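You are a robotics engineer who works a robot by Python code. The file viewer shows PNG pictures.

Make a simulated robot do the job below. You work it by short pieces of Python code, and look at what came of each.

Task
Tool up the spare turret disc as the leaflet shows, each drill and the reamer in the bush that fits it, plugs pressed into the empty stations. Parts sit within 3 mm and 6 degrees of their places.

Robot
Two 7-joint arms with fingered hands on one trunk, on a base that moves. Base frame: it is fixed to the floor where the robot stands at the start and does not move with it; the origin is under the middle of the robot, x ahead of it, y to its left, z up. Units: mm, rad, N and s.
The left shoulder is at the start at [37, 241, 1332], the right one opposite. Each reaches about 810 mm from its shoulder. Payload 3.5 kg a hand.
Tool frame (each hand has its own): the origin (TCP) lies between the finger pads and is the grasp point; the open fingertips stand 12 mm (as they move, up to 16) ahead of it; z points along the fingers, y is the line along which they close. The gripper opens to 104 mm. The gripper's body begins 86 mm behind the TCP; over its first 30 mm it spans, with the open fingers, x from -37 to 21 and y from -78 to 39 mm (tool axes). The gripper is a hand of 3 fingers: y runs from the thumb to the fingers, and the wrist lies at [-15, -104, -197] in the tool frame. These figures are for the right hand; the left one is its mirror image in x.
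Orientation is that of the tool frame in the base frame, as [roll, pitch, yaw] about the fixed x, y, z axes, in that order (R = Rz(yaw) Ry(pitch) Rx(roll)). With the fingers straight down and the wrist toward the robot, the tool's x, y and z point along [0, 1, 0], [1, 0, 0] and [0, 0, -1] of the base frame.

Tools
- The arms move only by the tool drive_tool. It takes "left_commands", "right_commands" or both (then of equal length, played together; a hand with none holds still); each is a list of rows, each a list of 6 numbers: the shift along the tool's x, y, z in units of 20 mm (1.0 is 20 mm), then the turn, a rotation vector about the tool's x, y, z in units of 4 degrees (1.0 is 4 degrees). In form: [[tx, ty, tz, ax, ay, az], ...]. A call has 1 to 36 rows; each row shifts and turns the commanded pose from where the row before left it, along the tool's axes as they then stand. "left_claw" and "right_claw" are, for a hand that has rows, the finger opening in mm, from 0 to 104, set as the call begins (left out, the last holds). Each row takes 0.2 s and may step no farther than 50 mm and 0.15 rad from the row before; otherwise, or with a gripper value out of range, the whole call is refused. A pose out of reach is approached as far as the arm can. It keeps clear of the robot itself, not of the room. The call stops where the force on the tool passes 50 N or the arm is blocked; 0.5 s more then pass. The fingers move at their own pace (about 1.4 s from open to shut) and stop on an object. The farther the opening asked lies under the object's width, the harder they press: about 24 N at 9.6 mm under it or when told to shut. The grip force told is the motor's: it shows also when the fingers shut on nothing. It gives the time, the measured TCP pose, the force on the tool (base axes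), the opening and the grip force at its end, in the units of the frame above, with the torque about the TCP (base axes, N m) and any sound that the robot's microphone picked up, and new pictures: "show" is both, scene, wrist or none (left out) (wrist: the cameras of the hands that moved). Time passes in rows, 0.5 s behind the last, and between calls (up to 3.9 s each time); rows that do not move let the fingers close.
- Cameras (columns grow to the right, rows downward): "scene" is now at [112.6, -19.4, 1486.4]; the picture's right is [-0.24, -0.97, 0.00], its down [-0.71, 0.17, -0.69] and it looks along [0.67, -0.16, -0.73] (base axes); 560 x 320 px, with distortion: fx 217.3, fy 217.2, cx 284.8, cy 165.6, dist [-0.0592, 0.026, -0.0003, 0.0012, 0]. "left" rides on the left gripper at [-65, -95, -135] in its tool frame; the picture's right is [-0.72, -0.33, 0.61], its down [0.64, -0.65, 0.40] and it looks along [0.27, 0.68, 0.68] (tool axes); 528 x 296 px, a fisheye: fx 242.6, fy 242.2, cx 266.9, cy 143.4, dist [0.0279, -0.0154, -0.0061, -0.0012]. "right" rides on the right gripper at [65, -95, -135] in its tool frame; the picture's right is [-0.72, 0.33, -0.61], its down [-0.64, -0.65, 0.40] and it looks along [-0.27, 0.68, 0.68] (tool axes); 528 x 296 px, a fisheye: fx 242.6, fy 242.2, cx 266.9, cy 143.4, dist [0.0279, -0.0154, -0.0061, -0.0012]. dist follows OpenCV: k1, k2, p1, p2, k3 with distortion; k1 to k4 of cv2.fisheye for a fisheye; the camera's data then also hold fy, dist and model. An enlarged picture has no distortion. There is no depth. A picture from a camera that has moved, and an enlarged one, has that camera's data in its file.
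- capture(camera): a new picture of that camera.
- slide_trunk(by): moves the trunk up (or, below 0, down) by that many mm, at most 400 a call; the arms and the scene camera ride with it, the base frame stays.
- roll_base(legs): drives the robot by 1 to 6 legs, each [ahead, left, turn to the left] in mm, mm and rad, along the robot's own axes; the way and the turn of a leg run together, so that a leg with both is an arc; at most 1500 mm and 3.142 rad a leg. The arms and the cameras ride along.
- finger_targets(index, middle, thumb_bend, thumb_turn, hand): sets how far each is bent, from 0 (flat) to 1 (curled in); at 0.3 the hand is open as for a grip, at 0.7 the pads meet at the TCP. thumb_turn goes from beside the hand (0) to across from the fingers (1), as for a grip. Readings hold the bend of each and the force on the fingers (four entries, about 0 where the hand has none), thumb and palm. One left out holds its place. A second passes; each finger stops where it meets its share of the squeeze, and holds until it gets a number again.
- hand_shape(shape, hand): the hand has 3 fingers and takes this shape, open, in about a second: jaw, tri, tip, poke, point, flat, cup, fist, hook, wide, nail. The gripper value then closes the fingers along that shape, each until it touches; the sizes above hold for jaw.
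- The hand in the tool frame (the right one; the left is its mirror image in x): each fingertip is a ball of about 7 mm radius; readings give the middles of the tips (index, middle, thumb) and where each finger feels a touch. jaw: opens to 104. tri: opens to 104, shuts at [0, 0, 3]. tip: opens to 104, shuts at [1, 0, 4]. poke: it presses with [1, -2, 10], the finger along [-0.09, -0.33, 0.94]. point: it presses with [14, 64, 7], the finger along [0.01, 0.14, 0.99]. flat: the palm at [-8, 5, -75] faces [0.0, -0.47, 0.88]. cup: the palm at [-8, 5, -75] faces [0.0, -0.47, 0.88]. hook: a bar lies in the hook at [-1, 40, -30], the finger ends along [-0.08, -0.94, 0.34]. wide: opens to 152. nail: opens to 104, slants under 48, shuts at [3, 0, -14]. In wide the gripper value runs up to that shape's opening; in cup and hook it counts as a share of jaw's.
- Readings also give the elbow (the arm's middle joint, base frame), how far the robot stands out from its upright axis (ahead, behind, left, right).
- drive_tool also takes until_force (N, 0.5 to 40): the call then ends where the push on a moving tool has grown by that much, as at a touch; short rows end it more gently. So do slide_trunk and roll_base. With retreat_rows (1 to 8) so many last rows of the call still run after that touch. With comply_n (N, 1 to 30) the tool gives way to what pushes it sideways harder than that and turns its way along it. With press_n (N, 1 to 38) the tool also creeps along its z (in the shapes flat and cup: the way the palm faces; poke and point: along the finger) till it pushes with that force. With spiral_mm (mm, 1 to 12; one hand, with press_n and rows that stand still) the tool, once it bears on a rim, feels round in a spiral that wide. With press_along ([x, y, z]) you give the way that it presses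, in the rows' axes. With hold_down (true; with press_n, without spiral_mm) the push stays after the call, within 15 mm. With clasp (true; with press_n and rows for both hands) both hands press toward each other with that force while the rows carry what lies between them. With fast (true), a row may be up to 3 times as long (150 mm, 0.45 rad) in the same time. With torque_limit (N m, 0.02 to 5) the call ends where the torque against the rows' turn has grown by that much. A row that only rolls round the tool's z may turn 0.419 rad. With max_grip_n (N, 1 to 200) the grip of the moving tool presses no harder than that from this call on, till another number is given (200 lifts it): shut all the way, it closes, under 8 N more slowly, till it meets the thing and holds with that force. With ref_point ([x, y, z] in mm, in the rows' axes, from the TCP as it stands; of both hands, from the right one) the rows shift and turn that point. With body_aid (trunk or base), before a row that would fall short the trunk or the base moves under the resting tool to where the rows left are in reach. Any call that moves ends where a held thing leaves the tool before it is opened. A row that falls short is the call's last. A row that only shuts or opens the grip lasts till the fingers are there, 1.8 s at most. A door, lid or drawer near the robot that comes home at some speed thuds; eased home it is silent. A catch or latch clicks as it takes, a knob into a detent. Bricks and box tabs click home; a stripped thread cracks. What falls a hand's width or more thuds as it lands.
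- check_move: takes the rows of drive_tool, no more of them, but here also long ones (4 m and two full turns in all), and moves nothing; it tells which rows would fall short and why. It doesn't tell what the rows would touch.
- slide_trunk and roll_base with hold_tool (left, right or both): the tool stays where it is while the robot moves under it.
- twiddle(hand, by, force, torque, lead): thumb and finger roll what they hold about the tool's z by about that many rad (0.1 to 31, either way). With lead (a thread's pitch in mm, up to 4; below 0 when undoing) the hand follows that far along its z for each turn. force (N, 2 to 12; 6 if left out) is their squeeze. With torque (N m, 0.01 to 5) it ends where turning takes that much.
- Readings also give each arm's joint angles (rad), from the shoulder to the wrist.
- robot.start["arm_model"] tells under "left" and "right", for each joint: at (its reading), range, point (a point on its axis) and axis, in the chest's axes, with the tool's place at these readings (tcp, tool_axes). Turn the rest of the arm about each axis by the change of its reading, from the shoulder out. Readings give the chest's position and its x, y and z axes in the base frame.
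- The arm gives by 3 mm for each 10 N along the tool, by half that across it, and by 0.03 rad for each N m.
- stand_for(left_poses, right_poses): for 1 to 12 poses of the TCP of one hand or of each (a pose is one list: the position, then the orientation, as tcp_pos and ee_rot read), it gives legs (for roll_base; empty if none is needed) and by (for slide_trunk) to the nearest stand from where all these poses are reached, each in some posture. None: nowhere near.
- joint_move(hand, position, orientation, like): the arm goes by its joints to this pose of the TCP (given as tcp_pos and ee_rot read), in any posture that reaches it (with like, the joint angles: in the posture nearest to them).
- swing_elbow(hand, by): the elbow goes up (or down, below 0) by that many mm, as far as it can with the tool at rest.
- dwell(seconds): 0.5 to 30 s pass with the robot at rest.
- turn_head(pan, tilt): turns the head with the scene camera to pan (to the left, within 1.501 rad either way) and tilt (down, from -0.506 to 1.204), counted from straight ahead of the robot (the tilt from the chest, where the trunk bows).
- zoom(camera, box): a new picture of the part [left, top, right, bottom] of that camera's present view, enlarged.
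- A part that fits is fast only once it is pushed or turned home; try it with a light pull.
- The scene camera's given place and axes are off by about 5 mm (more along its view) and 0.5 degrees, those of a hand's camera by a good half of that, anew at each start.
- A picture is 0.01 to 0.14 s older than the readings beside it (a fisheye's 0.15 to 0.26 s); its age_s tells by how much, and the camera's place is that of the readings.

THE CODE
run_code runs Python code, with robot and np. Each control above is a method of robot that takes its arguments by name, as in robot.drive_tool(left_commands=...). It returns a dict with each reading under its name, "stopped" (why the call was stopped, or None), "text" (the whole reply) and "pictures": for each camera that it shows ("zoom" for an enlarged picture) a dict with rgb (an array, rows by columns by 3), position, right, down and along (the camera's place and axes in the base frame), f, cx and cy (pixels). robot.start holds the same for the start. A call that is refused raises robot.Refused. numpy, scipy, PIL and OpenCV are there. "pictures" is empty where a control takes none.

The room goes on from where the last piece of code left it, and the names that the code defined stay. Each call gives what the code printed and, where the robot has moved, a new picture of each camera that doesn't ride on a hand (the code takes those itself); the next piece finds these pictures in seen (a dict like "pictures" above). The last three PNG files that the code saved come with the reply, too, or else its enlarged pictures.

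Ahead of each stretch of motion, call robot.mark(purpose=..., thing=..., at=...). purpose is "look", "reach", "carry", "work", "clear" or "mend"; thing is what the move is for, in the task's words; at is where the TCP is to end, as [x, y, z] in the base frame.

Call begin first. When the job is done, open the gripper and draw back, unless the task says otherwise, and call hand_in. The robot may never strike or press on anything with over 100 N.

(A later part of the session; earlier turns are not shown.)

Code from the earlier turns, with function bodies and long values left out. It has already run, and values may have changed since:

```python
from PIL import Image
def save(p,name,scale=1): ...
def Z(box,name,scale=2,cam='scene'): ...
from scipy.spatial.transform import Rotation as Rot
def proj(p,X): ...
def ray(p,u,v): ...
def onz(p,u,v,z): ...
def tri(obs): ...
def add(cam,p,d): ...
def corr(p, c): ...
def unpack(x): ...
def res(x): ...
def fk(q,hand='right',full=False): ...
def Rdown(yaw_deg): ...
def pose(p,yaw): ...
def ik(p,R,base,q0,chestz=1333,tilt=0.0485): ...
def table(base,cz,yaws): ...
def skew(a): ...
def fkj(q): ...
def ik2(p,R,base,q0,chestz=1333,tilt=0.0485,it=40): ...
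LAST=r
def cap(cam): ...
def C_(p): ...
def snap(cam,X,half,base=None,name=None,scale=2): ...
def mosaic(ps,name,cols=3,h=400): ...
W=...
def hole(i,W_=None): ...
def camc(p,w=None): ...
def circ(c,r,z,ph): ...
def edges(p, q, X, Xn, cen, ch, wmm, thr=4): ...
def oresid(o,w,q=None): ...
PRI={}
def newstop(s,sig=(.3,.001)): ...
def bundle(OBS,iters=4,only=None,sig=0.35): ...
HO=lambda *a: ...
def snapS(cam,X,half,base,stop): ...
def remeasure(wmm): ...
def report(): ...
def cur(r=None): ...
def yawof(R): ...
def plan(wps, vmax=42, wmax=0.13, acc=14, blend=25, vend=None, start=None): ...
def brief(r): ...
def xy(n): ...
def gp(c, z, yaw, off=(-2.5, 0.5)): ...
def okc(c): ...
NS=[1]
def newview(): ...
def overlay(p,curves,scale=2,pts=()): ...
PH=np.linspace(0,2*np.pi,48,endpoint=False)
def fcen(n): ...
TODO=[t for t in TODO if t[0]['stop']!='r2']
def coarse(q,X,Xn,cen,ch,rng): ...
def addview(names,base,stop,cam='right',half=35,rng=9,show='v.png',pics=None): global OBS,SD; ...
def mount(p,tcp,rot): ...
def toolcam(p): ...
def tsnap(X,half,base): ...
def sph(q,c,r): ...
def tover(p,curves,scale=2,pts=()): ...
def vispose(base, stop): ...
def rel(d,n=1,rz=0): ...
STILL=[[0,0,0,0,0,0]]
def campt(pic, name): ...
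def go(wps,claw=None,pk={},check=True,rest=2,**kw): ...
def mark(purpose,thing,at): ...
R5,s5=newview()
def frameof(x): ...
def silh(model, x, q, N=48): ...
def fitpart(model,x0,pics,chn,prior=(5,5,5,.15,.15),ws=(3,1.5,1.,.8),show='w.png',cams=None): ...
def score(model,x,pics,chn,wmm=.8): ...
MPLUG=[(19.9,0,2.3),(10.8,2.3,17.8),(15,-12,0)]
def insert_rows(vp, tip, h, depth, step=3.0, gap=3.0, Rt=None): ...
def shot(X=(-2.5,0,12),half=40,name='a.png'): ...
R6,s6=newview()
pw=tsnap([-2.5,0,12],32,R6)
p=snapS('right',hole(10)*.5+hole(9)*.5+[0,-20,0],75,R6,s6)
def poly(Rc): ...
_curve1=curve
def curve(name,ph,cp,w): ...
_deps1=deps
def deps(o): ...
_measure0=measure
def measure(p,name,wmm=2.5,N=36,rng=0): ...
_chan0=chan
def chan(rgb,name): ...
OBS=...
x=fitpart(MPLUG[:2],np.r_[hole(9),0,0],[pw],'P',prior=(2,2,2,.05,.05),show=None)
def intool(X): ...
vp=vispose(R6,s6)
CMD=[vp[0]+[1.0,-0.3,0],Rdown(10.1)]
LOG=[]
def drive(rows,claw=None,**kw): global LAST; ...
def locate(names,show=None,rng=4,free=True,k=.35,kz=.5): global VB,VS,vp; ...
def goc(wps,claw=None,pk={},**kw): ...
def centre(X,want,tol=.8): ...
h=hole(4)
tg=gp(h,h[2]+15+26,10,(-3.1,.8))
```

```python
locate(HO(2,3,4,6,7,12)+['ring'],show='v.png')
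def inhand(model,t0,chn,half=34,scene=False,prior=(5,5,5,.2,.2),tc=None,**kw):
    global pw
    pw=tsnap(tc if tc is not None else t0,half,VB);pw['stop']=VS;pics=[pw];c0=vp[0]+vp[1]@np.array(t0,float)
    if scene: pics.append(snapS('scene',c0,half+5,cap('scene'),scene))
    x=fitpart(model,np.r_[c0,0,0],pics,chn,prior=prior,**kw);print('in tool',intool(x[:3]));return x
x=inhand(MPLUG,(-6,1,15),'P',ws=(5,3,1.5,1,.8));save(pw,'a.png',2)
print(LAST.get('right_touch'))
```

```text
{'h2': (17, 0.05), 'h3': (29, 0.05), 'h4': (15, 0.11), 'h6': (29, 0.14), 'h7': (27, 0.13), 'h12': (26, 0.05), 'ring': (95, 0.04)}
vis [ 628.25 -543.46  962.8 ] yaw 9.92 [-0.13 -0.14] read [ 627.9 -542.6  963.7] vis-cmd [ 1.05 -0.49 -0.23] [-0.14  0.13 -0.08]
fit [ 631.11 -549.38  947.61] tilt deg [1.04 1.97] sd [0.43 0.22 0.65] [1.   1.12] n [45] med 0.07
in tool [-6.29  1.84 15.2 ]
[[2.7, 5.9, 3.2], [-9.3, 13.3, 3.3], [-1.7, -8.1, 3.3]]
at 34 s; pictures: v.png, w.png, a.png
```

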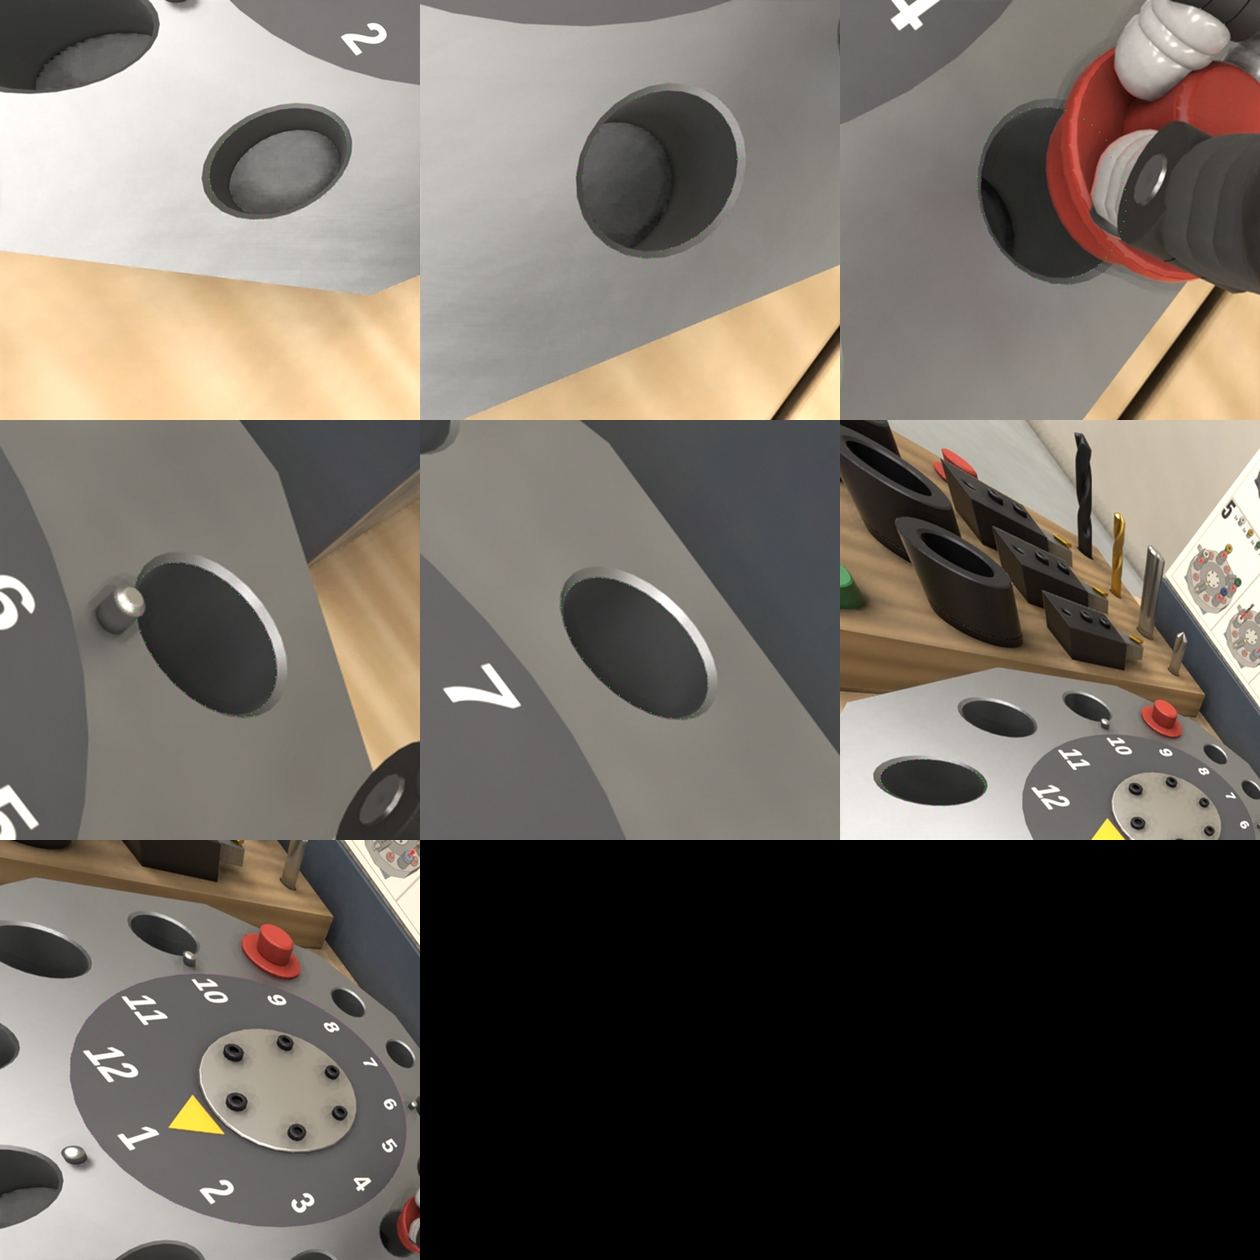

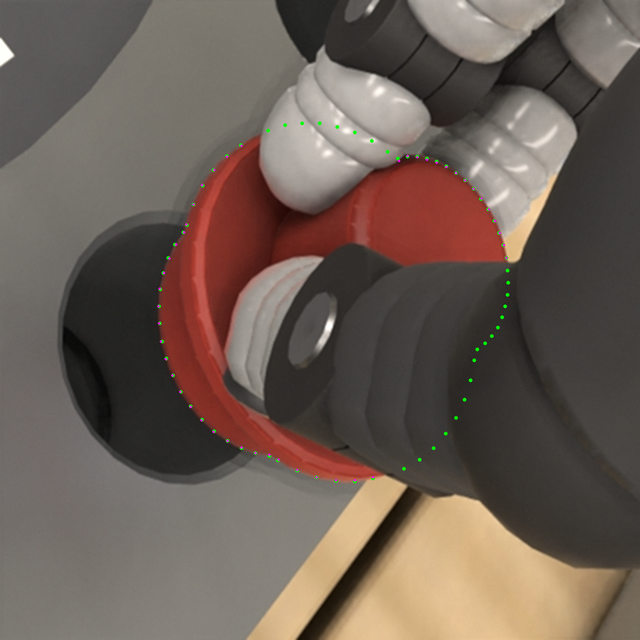

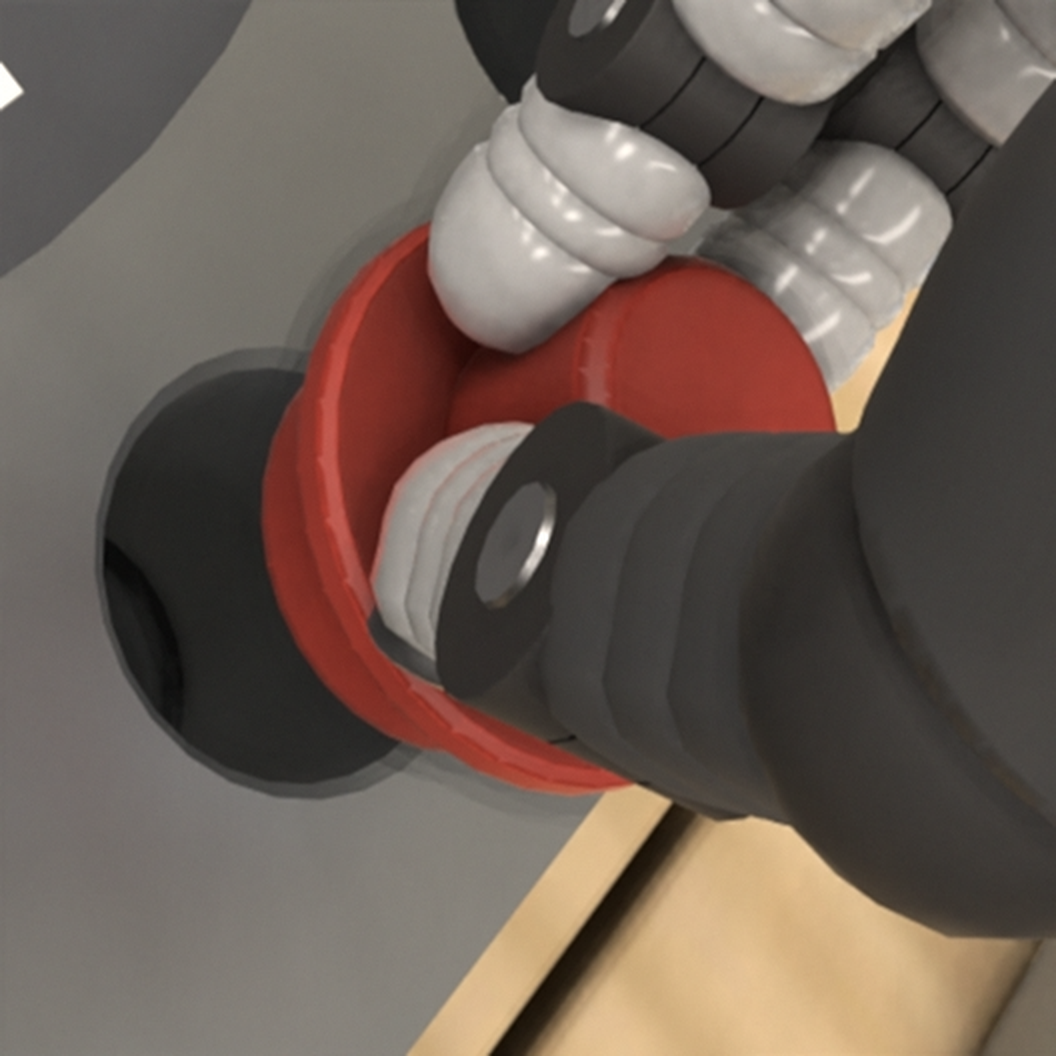

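```python
c,R=frameof(x);tip=c+R@[0,0,-12];print(hole(4)-tip,'seat z',cur()[0][2]-(c[2]-W['zD']))
rows=insert_rows(vp,tip,hole(4),12.5);ck=robot.check_move(right_commands=rows);print(ck['text']);assert okc(ck)
r=drive(rows,until_force=5)
locate(HO(3,6)+['ring'],free=False);x=inhand(MPLUG,intool(x[:3]+vp[0]-LOG[-2][0]),'P');c,R=frameof(x);print(c+R@[0,0,-12]-hole(4))
```

```text
[ -1.98   3.35 -13.31] seat z 938.3941481557199
every row is in reach
right fingertips at the last pose, as now bent (base frame): [[632.0, -532.0, 935.0], [644.0, -548.0, 935.0], [614.0, -542.0, 936.0]]
t 36.3 stop: None | tcp [ 626.4 -540.   937.9] yaw 9.87 tilt [ 0.12 -0.15] F [-0.2, -0.2, 2.8] T [0.02, 0.01, 0.02] gap 12.0 grip 18.8 
   ff [10.0, 9.7, 0.0, 0.1, 13.8, 0.0] tips [[6.9, 8.1, 3.5], [-10.7, 16.0, 4.0], [0.5, -12.3, 2.0]] q [1.447, 1.62, -2.578, 1.312, 0.871, 0.298, 0.826] chest 1398.9
   >> right joints allow a turn about the tool's z of: [0.0, -0.873]
{'h3': (29, 0.04), 'h6': (28, 0.17), 'ring': (94, 0.06)}
vis [ 626.43 -539.96  940.13] yaw 9.92 [ 0.12 -0.05] read [ 626.4 -540.   937.9] vis-cmd [ 0.8  -0.21  3.03] [-0.03 -0.14 -0.07]
fit [ 629.46 -546.13  926.05] tilt deg [-2.99 -6.23] sd [0.62 0.32 0.97] [1.41 1.71] n [26] med 0.04
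in tool [-6.58  1.9  14.08]
[ 1.61 -1.09 -7.91]
at 36 s; pictures: scene, w.png
```

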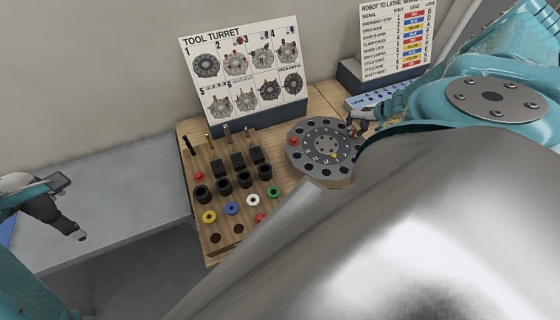

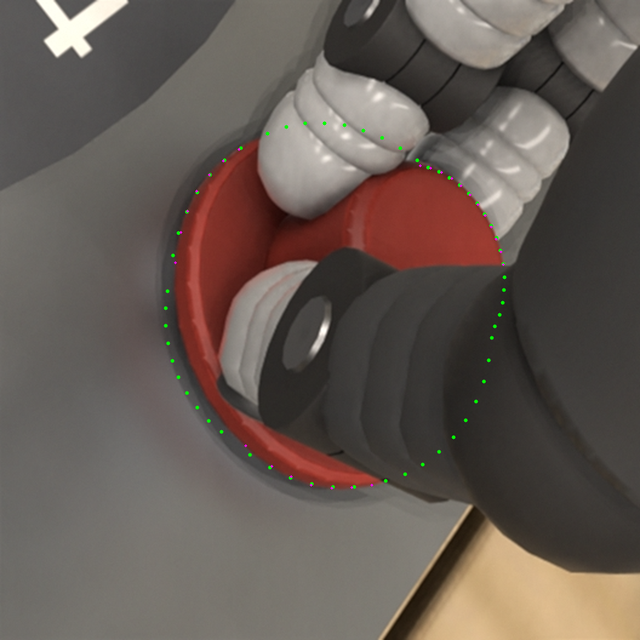

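```python
def press(n=20,rows=4,**kw):
    r=drive(STILL*rows,press_n=n,**kw);F=r['right_ft_force'][2];CMD[0][2]=cur()[0][2]-F/2.1
    return r
def pull(F,to=3.5):
    z0=cur()[0][2];r=drive(rel([0,0,-(F+to)/1.95],2)+STILL*2);print('pull',r['right_ft_force'][2],'rose',cur()[0][2]-z0);return r
mark('work','plug',cur()[0]-[0,0,1.5])
r=press(20,4)
if 'snap' in r['text']: r=pull(r['right_ft_force'][2])
b,p=shot()
```

```text
t 37.4 stop: None | tcp [ 624.3 -540.5  936.3] yaw 9.70 tilt [ 0.31 -0.24] F [-5.5, 1.6, 20.6] T [-0.04, -0.03, 0.04] gap 11.5 grip 23.8 
   ff [0.0, 19.7, 0.0, 0.1, 30.9, 0.1] tips [[8.6, -2.5, -1.0], [-12.7, 16.9, 2.4], [1.8, -10.2, 2.1]] q [1.396, 1.597, -2.564, 1.3, 0.962, 0.326, 0.761] chest 1399.0
   >> right joints allow a turn about the tool's z of: [0.0, -0.873]
   >> heard: snap
t 38.3 stop: None | tcp [ 624.4 -538.6  945.8] yaw 10.15 tilt [-0.14 -0.08] F [-2.8, 4.4, 0.4] T [0.05, 0.04, -0.01] gap 8.7 grip 24.1 
   ff [0.0, 11.1, 0.0, 0.0, 23.5, 0.0] tips [[4.5, -1.6, 0.4], [-11.8, 18.4, 5.6], [-2.1, -9.0, 1.7]] q [1.382, 1.646, -2.48, 1.333, 0.764, 0.276, 0.904] chest 1398.9
   >> right joints allow a turn about the tool's z of: [0.0, -1.047]
   >> heard: pop
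pull 0.4 rose 9.5
at 38 s; pictures: scene, a.png
```

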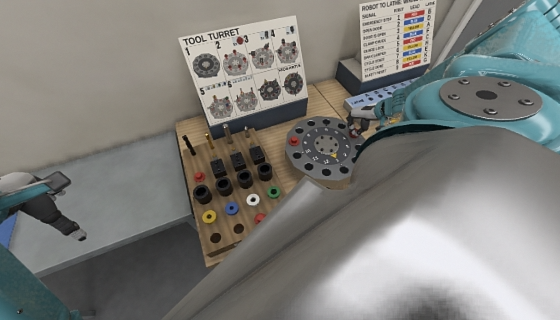

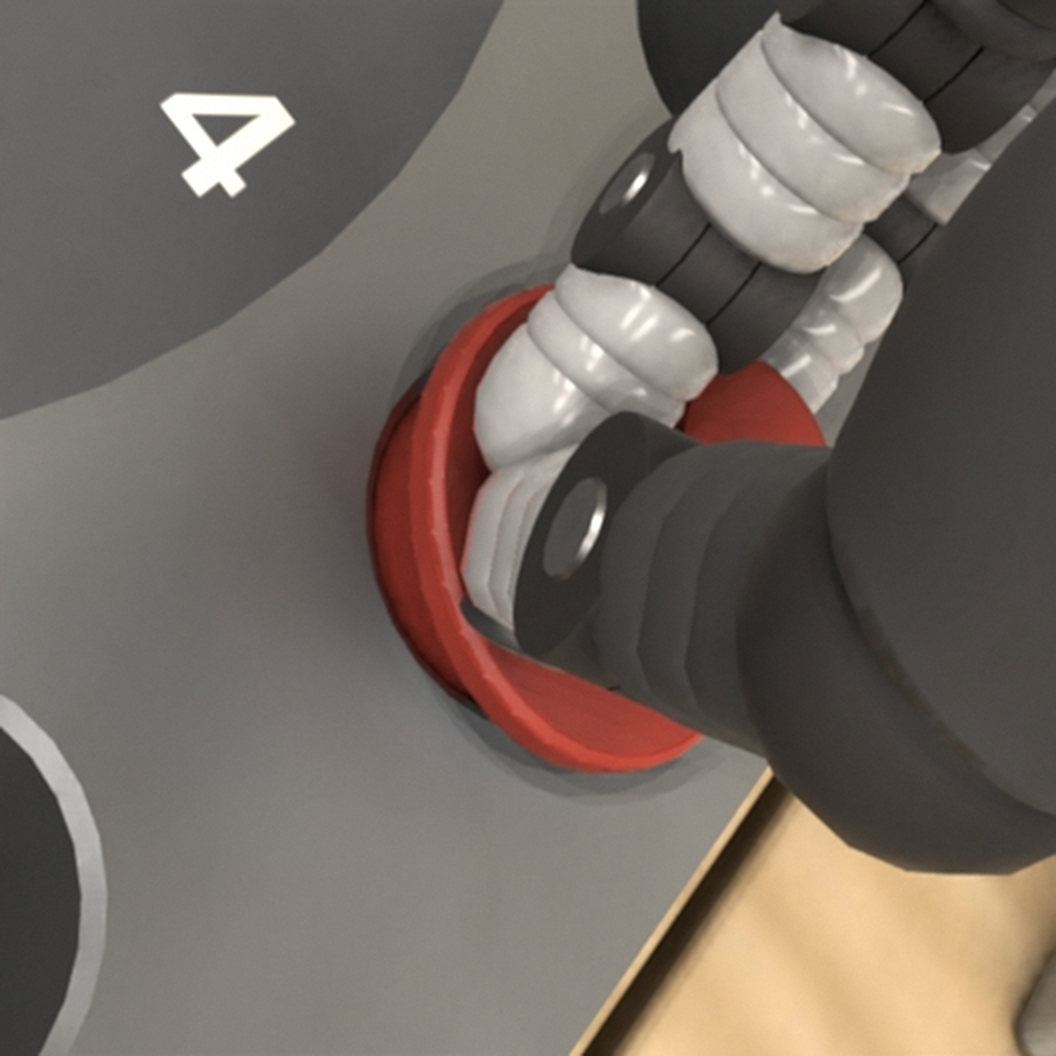

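```python
locate(HO(3,6)+['ring'],free=False)
pw=tsnap((-8,3,14),36,VB);pw['stop']=VS
Sx=cap('scene');NS[0]+=1;ss='s%d'%NS[0];newstop(ss,(1,.0012))
addview(None,Sx,ss,pics=[(snapS('scene',[W['dx'],W['dy'],W['zD']],140,Sx,ss),HO(1,5,6,7,8,10,11,12)+['ring'])],rng=3,show=None)
ps_=snapS('scene',hole(4)+[0,0,12],40,Sx,ss)
x=fitpart([(19.9,0,2.3),(10.8,2.3,17.8),(15,-7,0)],np.r_[hole(4)+[1,-1,9],.15,.08],[pw,ps_],'P',prior=(5,5,5,.3,.3),ws=(4,3,1.5,1));c,R=frameof(x);print(c-hole(4),c+R@[0,0,-12]-hole(4),intool(c))
```

```text
{'h3': (29, 0.04), 'h6': (28, 0.17), 'ring': (94, 0.03)}
vis [ 625.02 -538.51  943.94] yaw 10.10 [-0.13  0.02] read [ 624.4 -538.6  945.8] vis-cmd [-0.62  1.24  5.09] [0.04 0.11 0.12]
{'h1': (29, 0.07), 'h5': (27, 0.08), 'h6': (26, 0.07), 'h7': (29, 0.06), 'h8': (28, 0.05), 'h10': (28, 0.09), 'h11': (29, 0.1), 'h12': (29, 0.09), 'ring': (96, 0.06)}
fit [ 629.64 -547.25  927.79] tilt deg [7.62 3.15] sd [0.31 0.24 0.31] [1.64 1.56] n [26, 28] med 0.08
[ 0.53 -1.51  5.63] [-0.12  0.08 -6.25] [-9.43  3.05 16.14]
at 38 s; pictures: w.png
```

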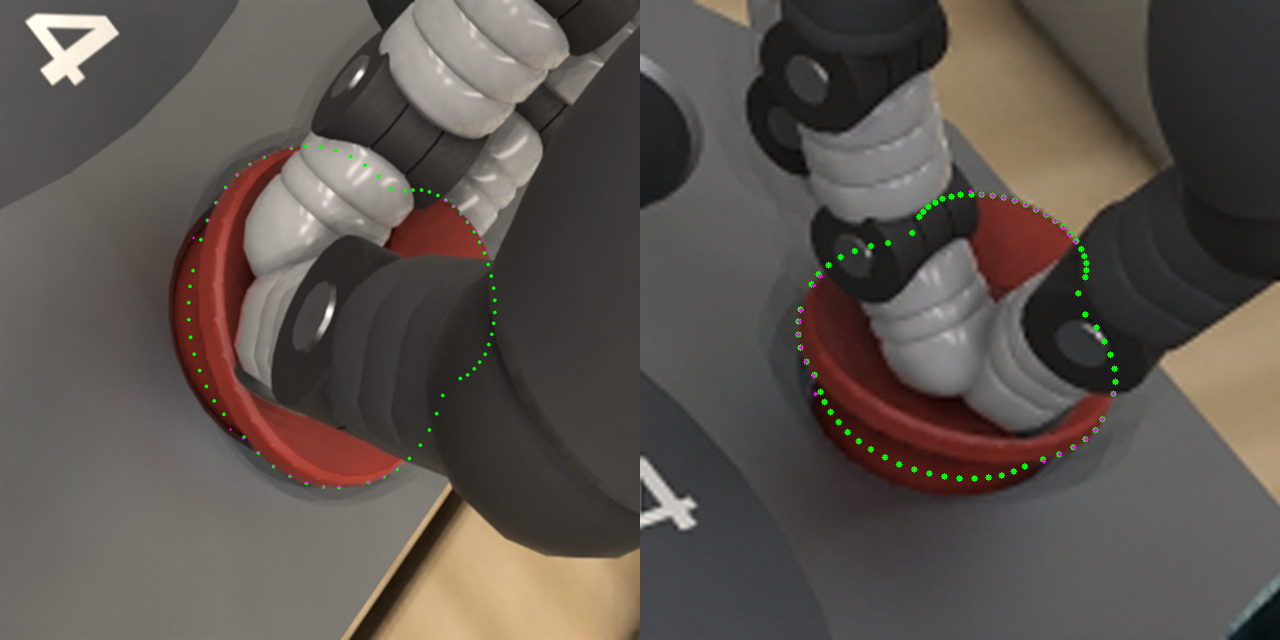

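```python
CMD[0][2]=vp[0][2]
tg=gp(hole(4),W['zD']+2+16.5,10,(-1.5,.8));mark('mend','plug',tg)
r=drive(STILL*2,claw=40)
locate(HO(3,6)+['ring'],kz=1)
x=inhand(MPLUG[:2],intool(hole(4)+[0,0,3]),'P',ws=(4,3,1.5,1));c,R=frameof(x);print(c-hole(4));save(pw,'a.png',2)
```

```text
t 40.3 stop: None | tcp [ 624.1 -540.3  943.7] yaw 10.15 tilt [-0.13 -0.14] F [0.3, 0.4, 0.2] T [0.02, -0.01, -0.02] gap 40.4 grip 0.0 
   ff [0.0, 0.0, 0.0, 0.0, 0.1, 0.0] tips [[6.1, 28.1, 4.6], [-10.9, 27.3, 3.8], [-0.7, -27.8, 3.1]] q [1.384, 1.644, -2.484, 1.335, 0.773, 0.276, 0.897] chest 1399.4
   >> right joints allow a turn about the tool's z of: [0.0, -1.047]
{'h3': (29, 0.06), 'h6': (28, 0.16), 'ring': (94, 0.03)}
vis [ 625.57 -539.09  943.35] yaw 10.14 [-0.12 -0.03] read [ 624.1 -540.3  943.7] vis-cmd [-0.06  0.66 -0.58] [-0.01  0.1   0.15]
fit [ 625.16 -545.76  934.73] tilt deg [-5.27 -4.76] sd [1.03 0.48 1.03] [3.73 3.61] n [32] med 0.12
in tool [-6.5  -1.56  8.63]
[-4.12 -0.11 12.62]
at 40 s; pictures: scene, w.png, a.png
```

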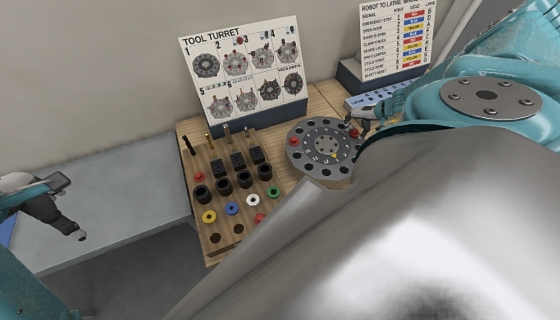

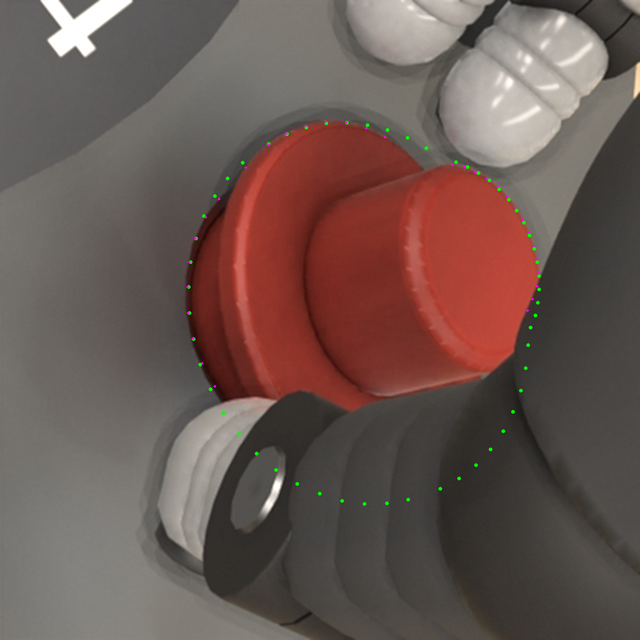

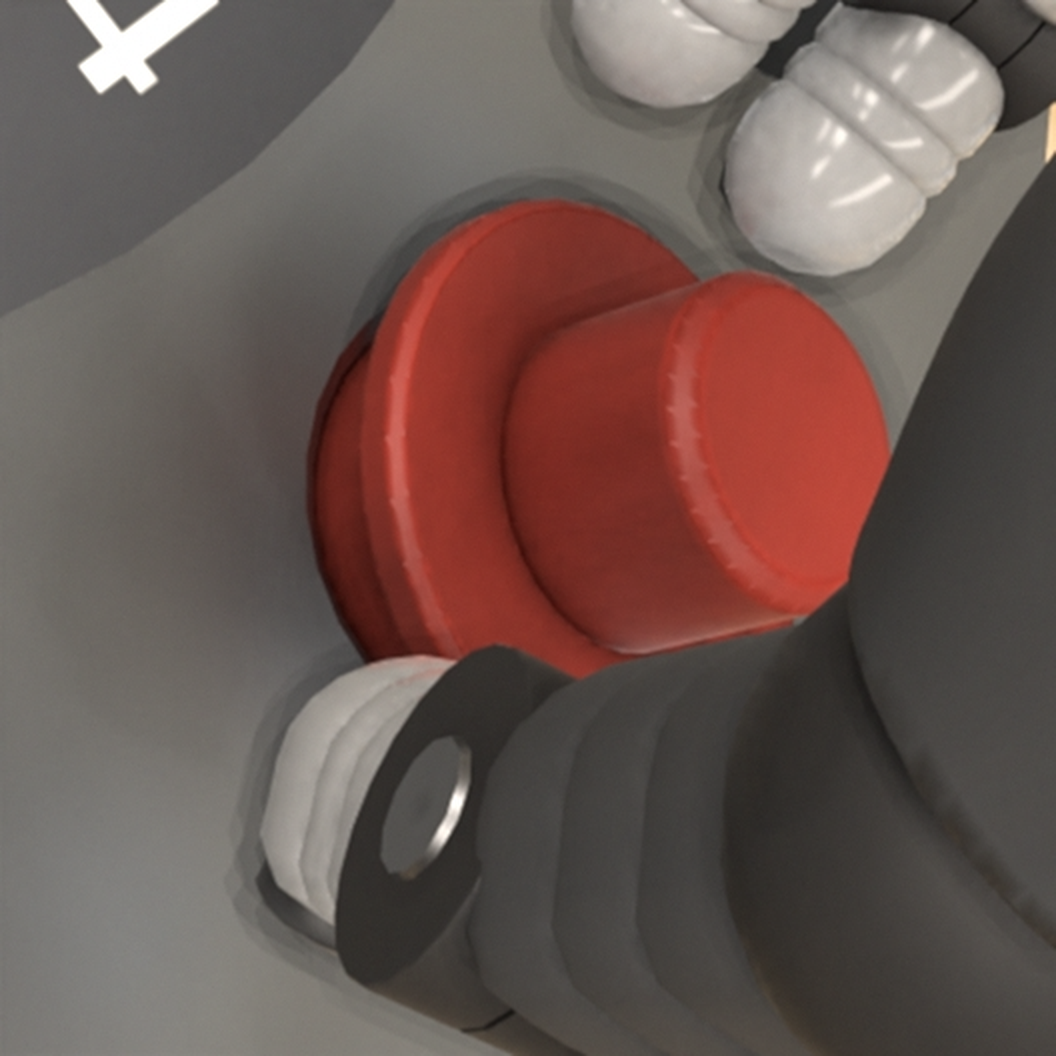

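```python
def sceneview():
    Sx=cap('scene');NS[0]+=1;ss='s%d'%NS[0];newstop(ss,(1,.0012))
    addview(None,Sx,ss,pics=[(snapS('scene',[W['dx'],W['dy'],W['zD']],140,Sx,ss),HO(*FREE)+['ring'])],rng=3,show=None);return Sx,ss
FREE=[1,5,6,7,8,10,11,12]
Sx,ss=sceneview();ps_=snapS('scene',hole(4)+[0,0,12],40,Sx,ss)
x=fitpart([(19.9,0,2.3),(10.8,2.3,17.8),(15,-11,0)],np.r_[hole(4)+[.5,-1.5,5.6],.13,.06],[pw,ps_],'P',prior=(5,5,5,.3,.3),ws=(2,1.5,1));c,R=frameof(x);print(c-hole(4),c+R@[0,0,-12]-hole(4),intool(c),intool(c+R@[0,0,12]))
```

```text
{'h1': (29, 0.07), 'h5': (24, 0.07), 'h6': (26, 0.06), 'h7': (29, 0.05), 'h8': (28, 0.06), 'h10': (28, 0.07), 'h11': (29, 0.1), 'h12': (28, 0.07), 'ring': (96, 0.06)}
fit [ 629.83 -546.85  927.95] tilt deg [9.19 6.29] sd [0.22 0.16 0.26] [0.8  0.86] n [47, 77] med 0.27
[ 0.55 -1.2   5.85] [-0.76  0.71 -5.92] [-8.39  2.86 15.4 ] [-10.5    3.78   3.63]
at 40 s; pictures: w.png
```

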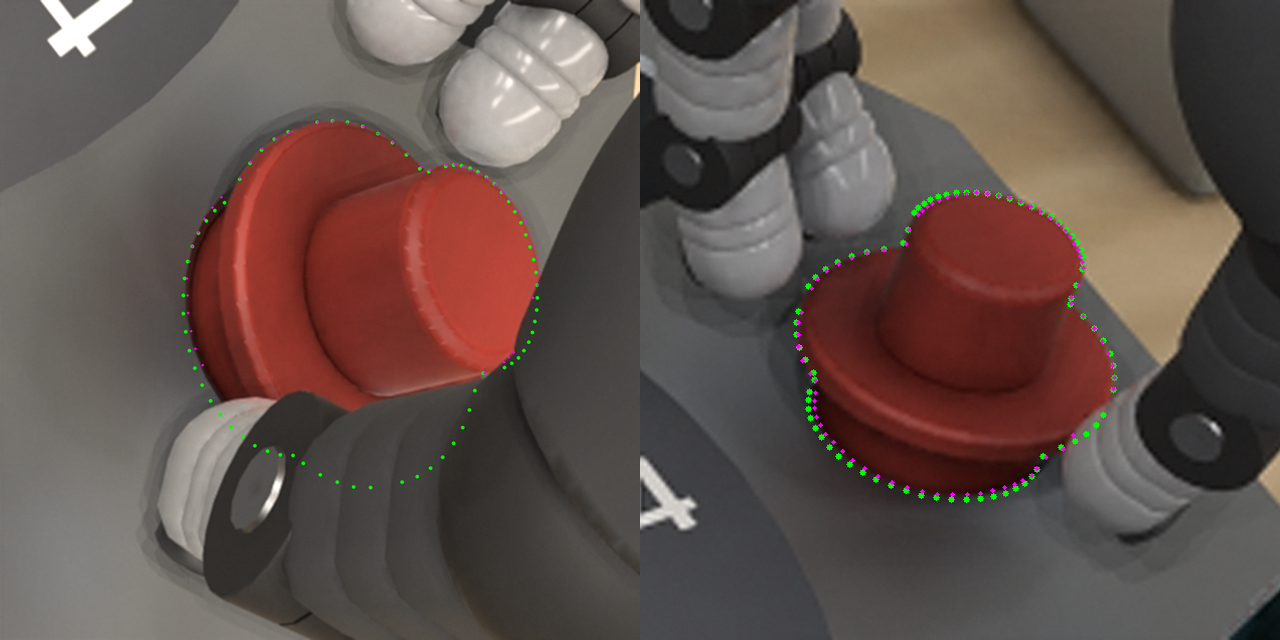

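```python
Rt=Rot.from_rotvec(np.r_[x[3:5]*.9,0]).as_matrix()@vp[1];tg=c-Rt@np.array([-1.5,.8,16.])
print(tg,tg-vp[0])
go([(tg,Rt)],pk=dict(start=vp,vmax=10,wmax=.07,acc=6))
locate(HO(3,6)+['ring'],free=False)
pw=tsnap((-1.5,0,14),36,VB);pw['stop']=VS
x=fitpart([(19.9,0,2.3),(10.8,2.3,17.8),(15,-10,0)],x,[pw],'P',prior=(1,1,1,.03,.03),ws=(1.5,1));c,R=frameof(x);print(intool(c),intool(c+R@[0,0,12]))
```

```text
[ 630.4  -547.83  944.  ] [ 4.83 -8.74  0.64]
6 rows
t 41.6 stop: None | tcp [ 629.4 -548.8  944.6] yaw 10.48 tilt [-5.69  8.2 ] F [-0.4, 0.5, 0.4] T [0.06, 0.01, 0.03] gap 40.4 grip 0.1 
   ff [0.0, 0.1, 0.0, 0.0, 0.1, 0.0] tips [[5.6, 27.3, 4.0], [-10.9, 27.3, 3.8], [-0.7, -27.8, 3.1]] q [1.225, 1.506, -2.452, 1.059, 0.52, 0.567, 1.377] chest 1399.4
   >> right joints allow a turn about the tool's z of: [0.349, -0.524]
{'h3': (27, 0.09), 'h6': (29, 0.12), 'ring': (96, 0.04)}
vis [ 630.48 -548.12  944.5 ] yaw 10.52 [-5.61  8.27] read [ 629.4 -548.8  944.6] vis-cmd [0.06 0.14 0.5 ] [ 0.06 -0.06  0.16]
fit [ 629.54 -547.12  927.96] tilt deg [8.65 5.78] sd [0.4  0.11 0.58] [0.63 0.67] n [50] med 0.06
[-1.51  0.43 16.52] [-1.58  0.45  4.52]
at 42 s; pictures: scene, w.png
```

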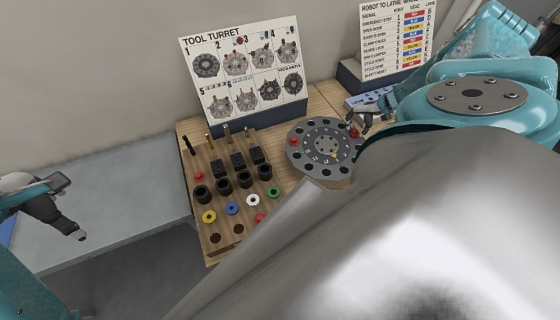

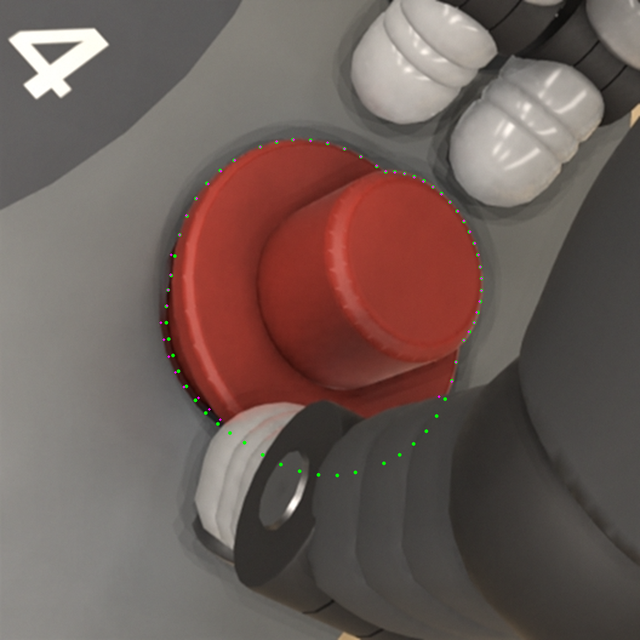

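```python
def grip(claw,n=2,minf=6,**kw):
    r=drive(STILL*n,claw=claw,**kw);print('touch',r.get('right_touch'));ff=r['right_finger forces']
    return r['right_grip_force']>minf and ff[4]>minf*.5 and ff[0]+ff[1]>minf*.5
assert grip(8)
h=hole(4);Rv=Rdown(10.1);a=h+[0,0,6.5]-Rv@[-1.5,.6,16.3]
goc([(a,Rv),(a+[0,0,9],Rv)],pk=dict(vmax=4,wmax=.06,acc=3,blend=3),until_force=12)
locate(HO(3,6)+['ring'],free=True)
x=inhand(MPLUG,(-1.5,.6,16),'P');c,R=frameof(x);print(c+R@[0,0,-12]-hole(4))
```

```text
t 43.1 stop: None | tcp [ 629.8 -548.7  944.5] yaw 10.48 tilt [-5.69  8.2 ] F [1.1, 0.4, -0.2] T [-0.01, -0.02, -0.02] gap 14.0 grip 15.0 
   ff [9.2, 4.5, 0.1, 0.0, 13.5, 0.0] tips [[7.5, 12.9, 3.4], [-11.5, 13.1, 4.0], [-0.5, -16.3, 2.1]] q [1.225, 1.506, -2.452, 1.059, 0.522, 0.565, 1.375] chest 1399.4
   >> right joints allow a turn about the tool's z of: [0.349, -0.524]
touch [[4.4, 9.2, 3.0], [-7.7, 7.7, 4.0], [-0.3, -11.0, 2.8]]
8 rows
t 45.0 stop: None | tcp [ 627.4 -545.8  954.9] yaw 10.15 tilt [ 0.02 -0.29] F [-0.5, -0.2, -0.3] T [0.0, 0.01, -0.02] gap 13.9 grip 12.9 
   ff [9.1, 4.1, 0.0, 0.0, 12.2, 0.1] tips [[5.9, 11.9, 3.6], [-10.5, 11.8, 4.7], [-0.1, -15.3, 2.6]] q [1.154, 1.655, -2.244, 1.328, 0.703, 0.288, 0.972] chest 1400.5
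   >> right joints allow a turn about the tool's z of: [0.175, -1.047]
{'h3': (29, 0.1), 'h6': (28, 0.15), 'ring': (95, 0.03)}
vis [ 628.38 -545.67  955.61] yaw 10.13 [-0.   -0.11] read [ 627.4 -545.8  954.9] vis-cmd [ 0.37 -1.23  1.34] [-0.11  0.    0.03]
fit [ 628.18 -547.29  939.6 ] tilt deg [-0.59 -1.58] sd [0.42 0.16 0.62] [0.85 0.86] n [45] med 0.03
in tool [-1.54 -0.48 16.02]
[-0.26 -1.53  5.12]
at 45 s; pictures: scene, w.png
```

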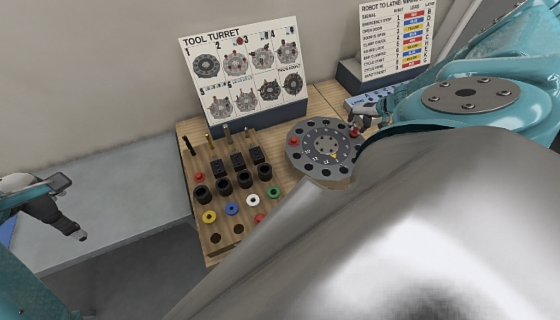

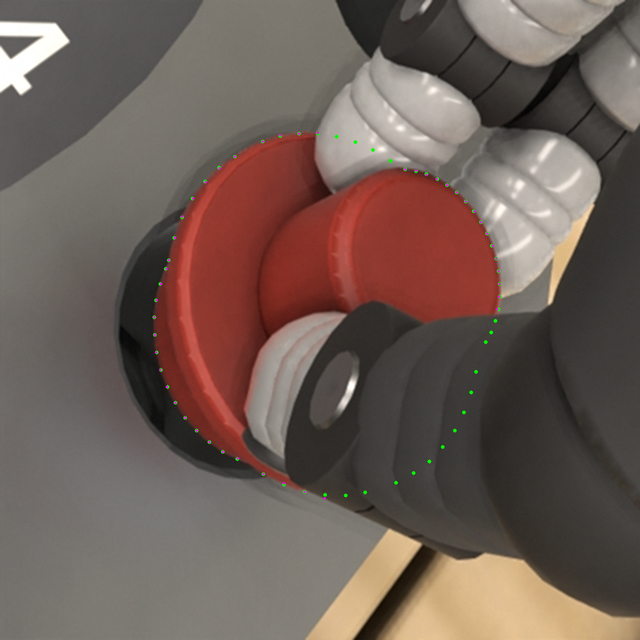

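```python
def pull(F,to=1.5):
    z0=cur()[0][2];d1=F/3.3;F2=drive(rel([0,0,-d1],1)+STILL*2)['right_ft_force'][2]
    k=float(np.clip((F-F2)/d1,2.3,3.3));r=LAST
    if F2>-1: r=drive(rel([0,0,-(F2+to+.5)/k],1)+STILL*2)
    print('pull',r['right_ft_force'][2],'k',k,'rose',cur()[0][2]-z0);return 'pop' not in r['text']
tip=c+R@[0,0,-12];mark('mend','plug',vp[0]-[0,0,17.3])
r=drive(insert_rows(vp,tip,hole(4),12.),until_force=6)
assert cur()[0][2]<943
r=press(18,4)
if 'snap' in r['text']: ok=pull(r['right_ft_force'][2])
b,p=shot()
```

```text
t 47.1 stop: stopped in row 6 (right hand): the force on the tool changed by as much as was asked; the commanded pose now lies on the row's line, as far along as the tool got | tcp [ 629.  -544.5  939.2] yaw 10.04 tilt [ 0.02 -0.29] F [-1.1, -0.5, 1.0] T [-0.02, 0.02, -0.02] gap 14.0 grip 15.2 
   ff [9.1, 5.0, 0.1, 0.0, 13.8, 0.1] tips [[5.9, 11.9, 3.6], [-11.3, 13.8, 5.0], [-0.1, -15.3, 2.6]] q [1.161, 1.588, -2.33, 1.279, 0.908, 0.333, 0.824] chest 1400.5
   >> right joints allow a turn about the tool's z of: [0.0, -0.873]
   >> heard: snap
   >> stopped in row 6 (right hand): the force on the tool changed by as much as was asked; the commanded pose now lies on the row's line, as far along as the tool got
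t 48.4 stop: None | tcp [ 628.4 -543.8  938.2] yaw 9.87 tilt [ 0.43 -0.27] F [0.8, -4.2, 19.4] T [0.04, -0.02, -0.06] gap 14.1 grip 15.8 
   ff [15.8, 5.9, 0.0, 0.0, 16.2, 0.0] tips [[5.9, 11.9, 3.6], [-11.2, 11.5, 3.1], [0.1, -16.7, 1.4]] q [1.152, 1.576, -2.339, 1.272, 0.969, 0.349, 0.778] chest 1401.7
   >> right joints allow a turn about the tool's z of: [0.0, -0.873]
at 48 s; pictures: scene, a.png
```

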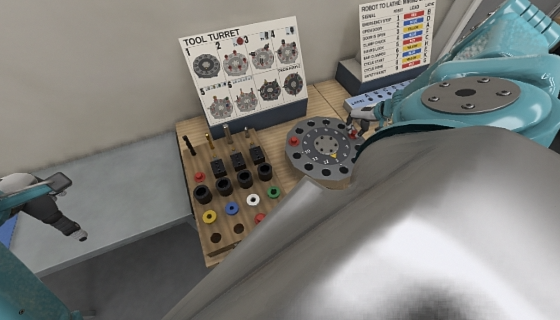

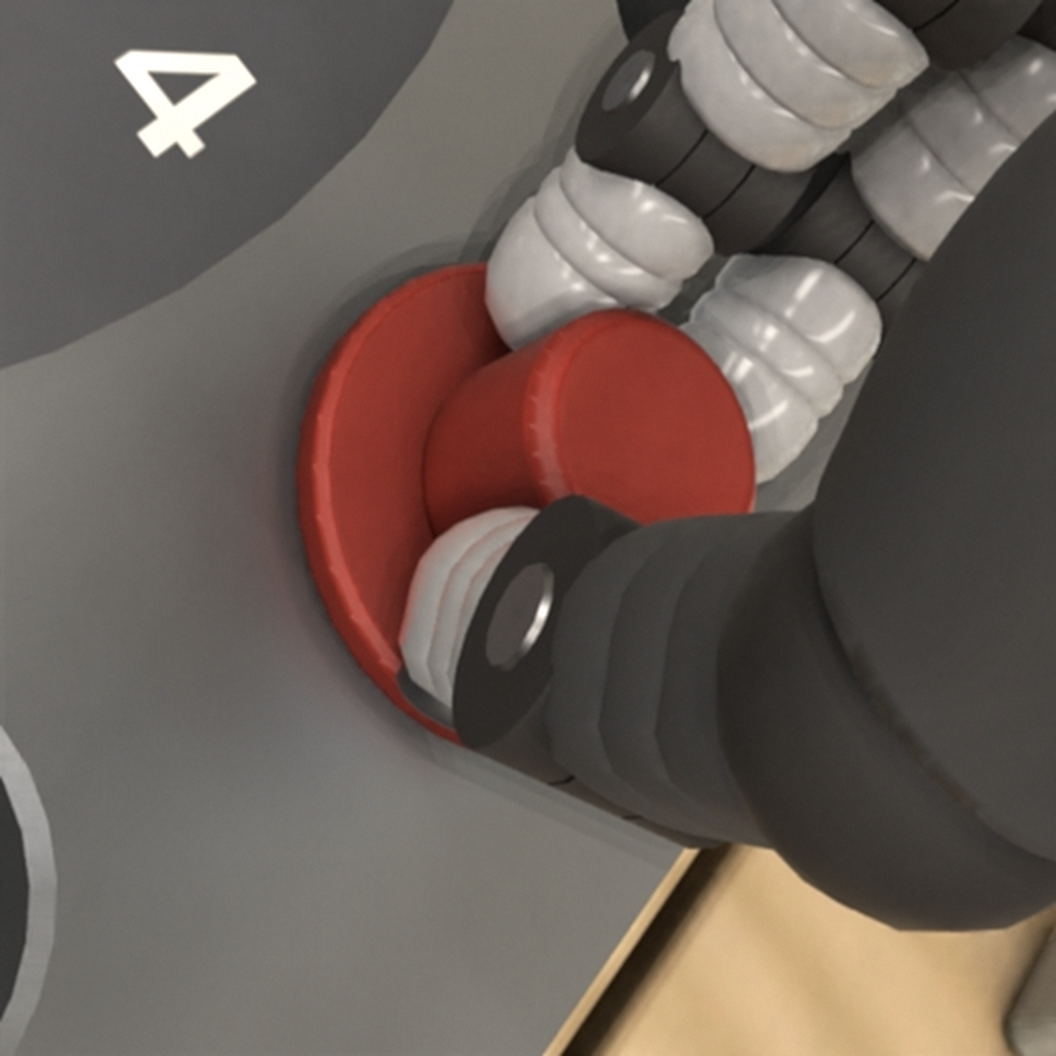

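```python
ok=pull(LAST['right_ft_force'][2])
assert ok
def release(thing,claw,names,kz=1):
    mark('clear',thing,cur()[0]);r=drive(STILL*2,claw=claw);locate(names,kz=kz,k=.5);return r
def seatcheck(i,model=None,chn='P',z=0,half=34,**kw):
    global pw
    model=model or MPLUG[:2];c0=hole(i)+[0,0,z];pw=tsnap(intool(c0+[0,0,model[-1][2]/2]),half,VB);pw['stop']=VS
    x=fitpart(model,np.r_[c0,0,0],[pw],chn,prior=(1,1,3,.08,.08),**kw);print('seat',x[:3]-c0)
release('plug',40,HO(3,6)+['ring']);seatcheck(4)
```

```text
t 49.0 stop: None | tcp [ 627.8 -543.7  939.8] yaw 10.04 tilt [-0.03 -0.35] F [1.2, -3.3, 3.7] T [-0.01, 0.02, -0.04] gap 14.0 grip 15.2 
   ff [8.1, 5.3, 0.0, 0.0, 13.6, 0.0] tips [[5.9, 11.9, 3.6], [-10.8, 12.7, 3.7], [0.1, -16.7, 1.4]] q [1.159, 1.588, -2.328, 1.285, 0.925, 0.332, 0.806] chest 1400.3
   >> right joints allow a turn about the tool's z of: [0.0, -0.873]
t 49.7 stop: None | tcp [ 627.6 -543.8  940.3] yaw 10.09 tilt [-0.16 -0.26] F [2.3, -2.2, -1.4] T [0.0, -0.01, -0.05] gap 13.7 grip 14.1 
   ff [8.2, 5.4, 0.0, 0.1, 11.9, 0.0] tips [[5.9, 11.9, 3.6], [-10.8, 12.7, 3.7], [0.1, -16.7, 1.4]] q [1.159, 1.593, -2.325, 1.288, 0.911, 0.328, 0.815] chest 1400.4
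   >> right joints allow a turn about the tool's z of: [0.0, -0.873]
pull -1.4 k 2.6706185567010308 rose 2.099999999999909
t 51.3 stop: None | tcp [ 627.5 -543.2  939.2] yaw 10.09 tilt [-0.16 -0.26] F [-0.9, 0.3, 0.1] T [0.05, -0.03, -0.03] gap 40.6 grip 0.0 
   ff [0.0, 0.1, 0.0, 0.0, 0.0, 0.0] tips [[5.4, 26.9, 3.8], [-12.4, 26.5, 3.9], [0.3, -27.6, 3.1]] q [1.159, 1.595, -2.323, 1.292, 0.908, 0.326, 0.817] chest 1400.4
   >> right joints allow a turn about the tool's z of: [0.0, -0.873]
{'h3': (29, 0.03), 'h6': (29, 0.15), 'ring': (94, 0.06)}
vis [ 627.86 -543.23  939.55] yaw 10.12 [ 0.08 -0.08] read [ 627.5 -543.2  939.2] vis-cmd [-0.54  0.09  2.58] [-0.07 -0.09  0.02]
fit [ 628.85 -545.94  922.83] tilt deg [-0.01  0.05] sd [0.4  0.17 0.46] [0.63 0.64] n [45] med 0.04
seat [-0.08  0.01  0.55]
at 51 s; pictures: scene, w.png
```

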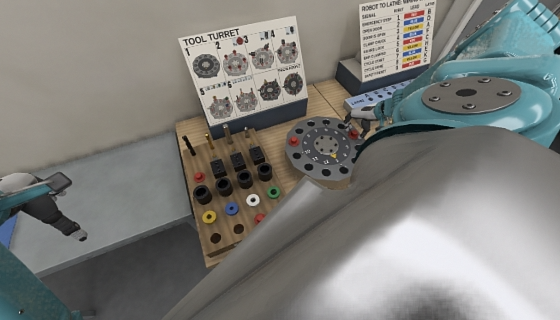

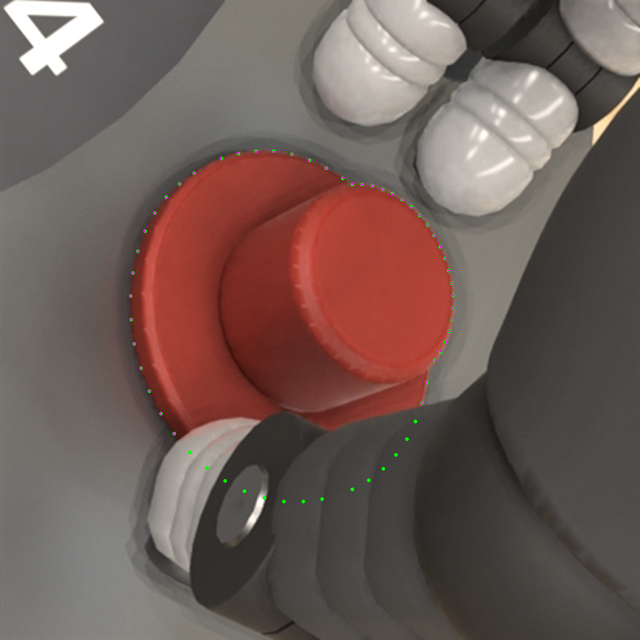

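```python
GOFF=(-1.5,.6,16.2)
tg=gp(xy('P3'),W['zT']+GOFF[2],15,GOFF[:2]);mark('reach','plug',tg)
goc([(np.r_[CMD[0][:2],990],10),([590,-260,995],12),(np.r_[tg[:2],975],15),(tg,15)])
locate(['P3','P4','Bg'],show='v.png');print(intool(np.r_[xy('P3'),W['zT']]))
```

```text
19 rows
t 55.4 stop: None | tcp [519.1 -91.2 903.6] yaw 14.97 tilt [0.07 0.08] F [0.3, -0.3, 0.6] T [-0.03, -0.02, -0.01] gap 40.6 grip 0.0 
   ff [0.0, 0.0, 0.1, 0.0, 0.0, 0.0] tips [[5.4, 26.9, 3.8], [-12.4, 26.5, 3.9], [0.3, -27.6, 3.1]] q [0.881, 0.799, -2.075, 2.119, -0.147, -1.349, 2.009] chest 1400.8
   >> right joints allow a turn about the tool's z of: [1.396, -5.934]
{'P3': (18, 0.06), 'P4': (20, 0.03), 'Bg': (12, 0.04)}
vis [518.44 -91.39 902.74] yaw 14.99 [0.17 0.17] read [519.1 -91.2 903.6] vis-cmd [-0.29 -0.07 -0.19] [ 0.17 -0.17 -0.01]
[-1.49  0.93 15.97]
at 55 s; pictures: scene, v.png
```

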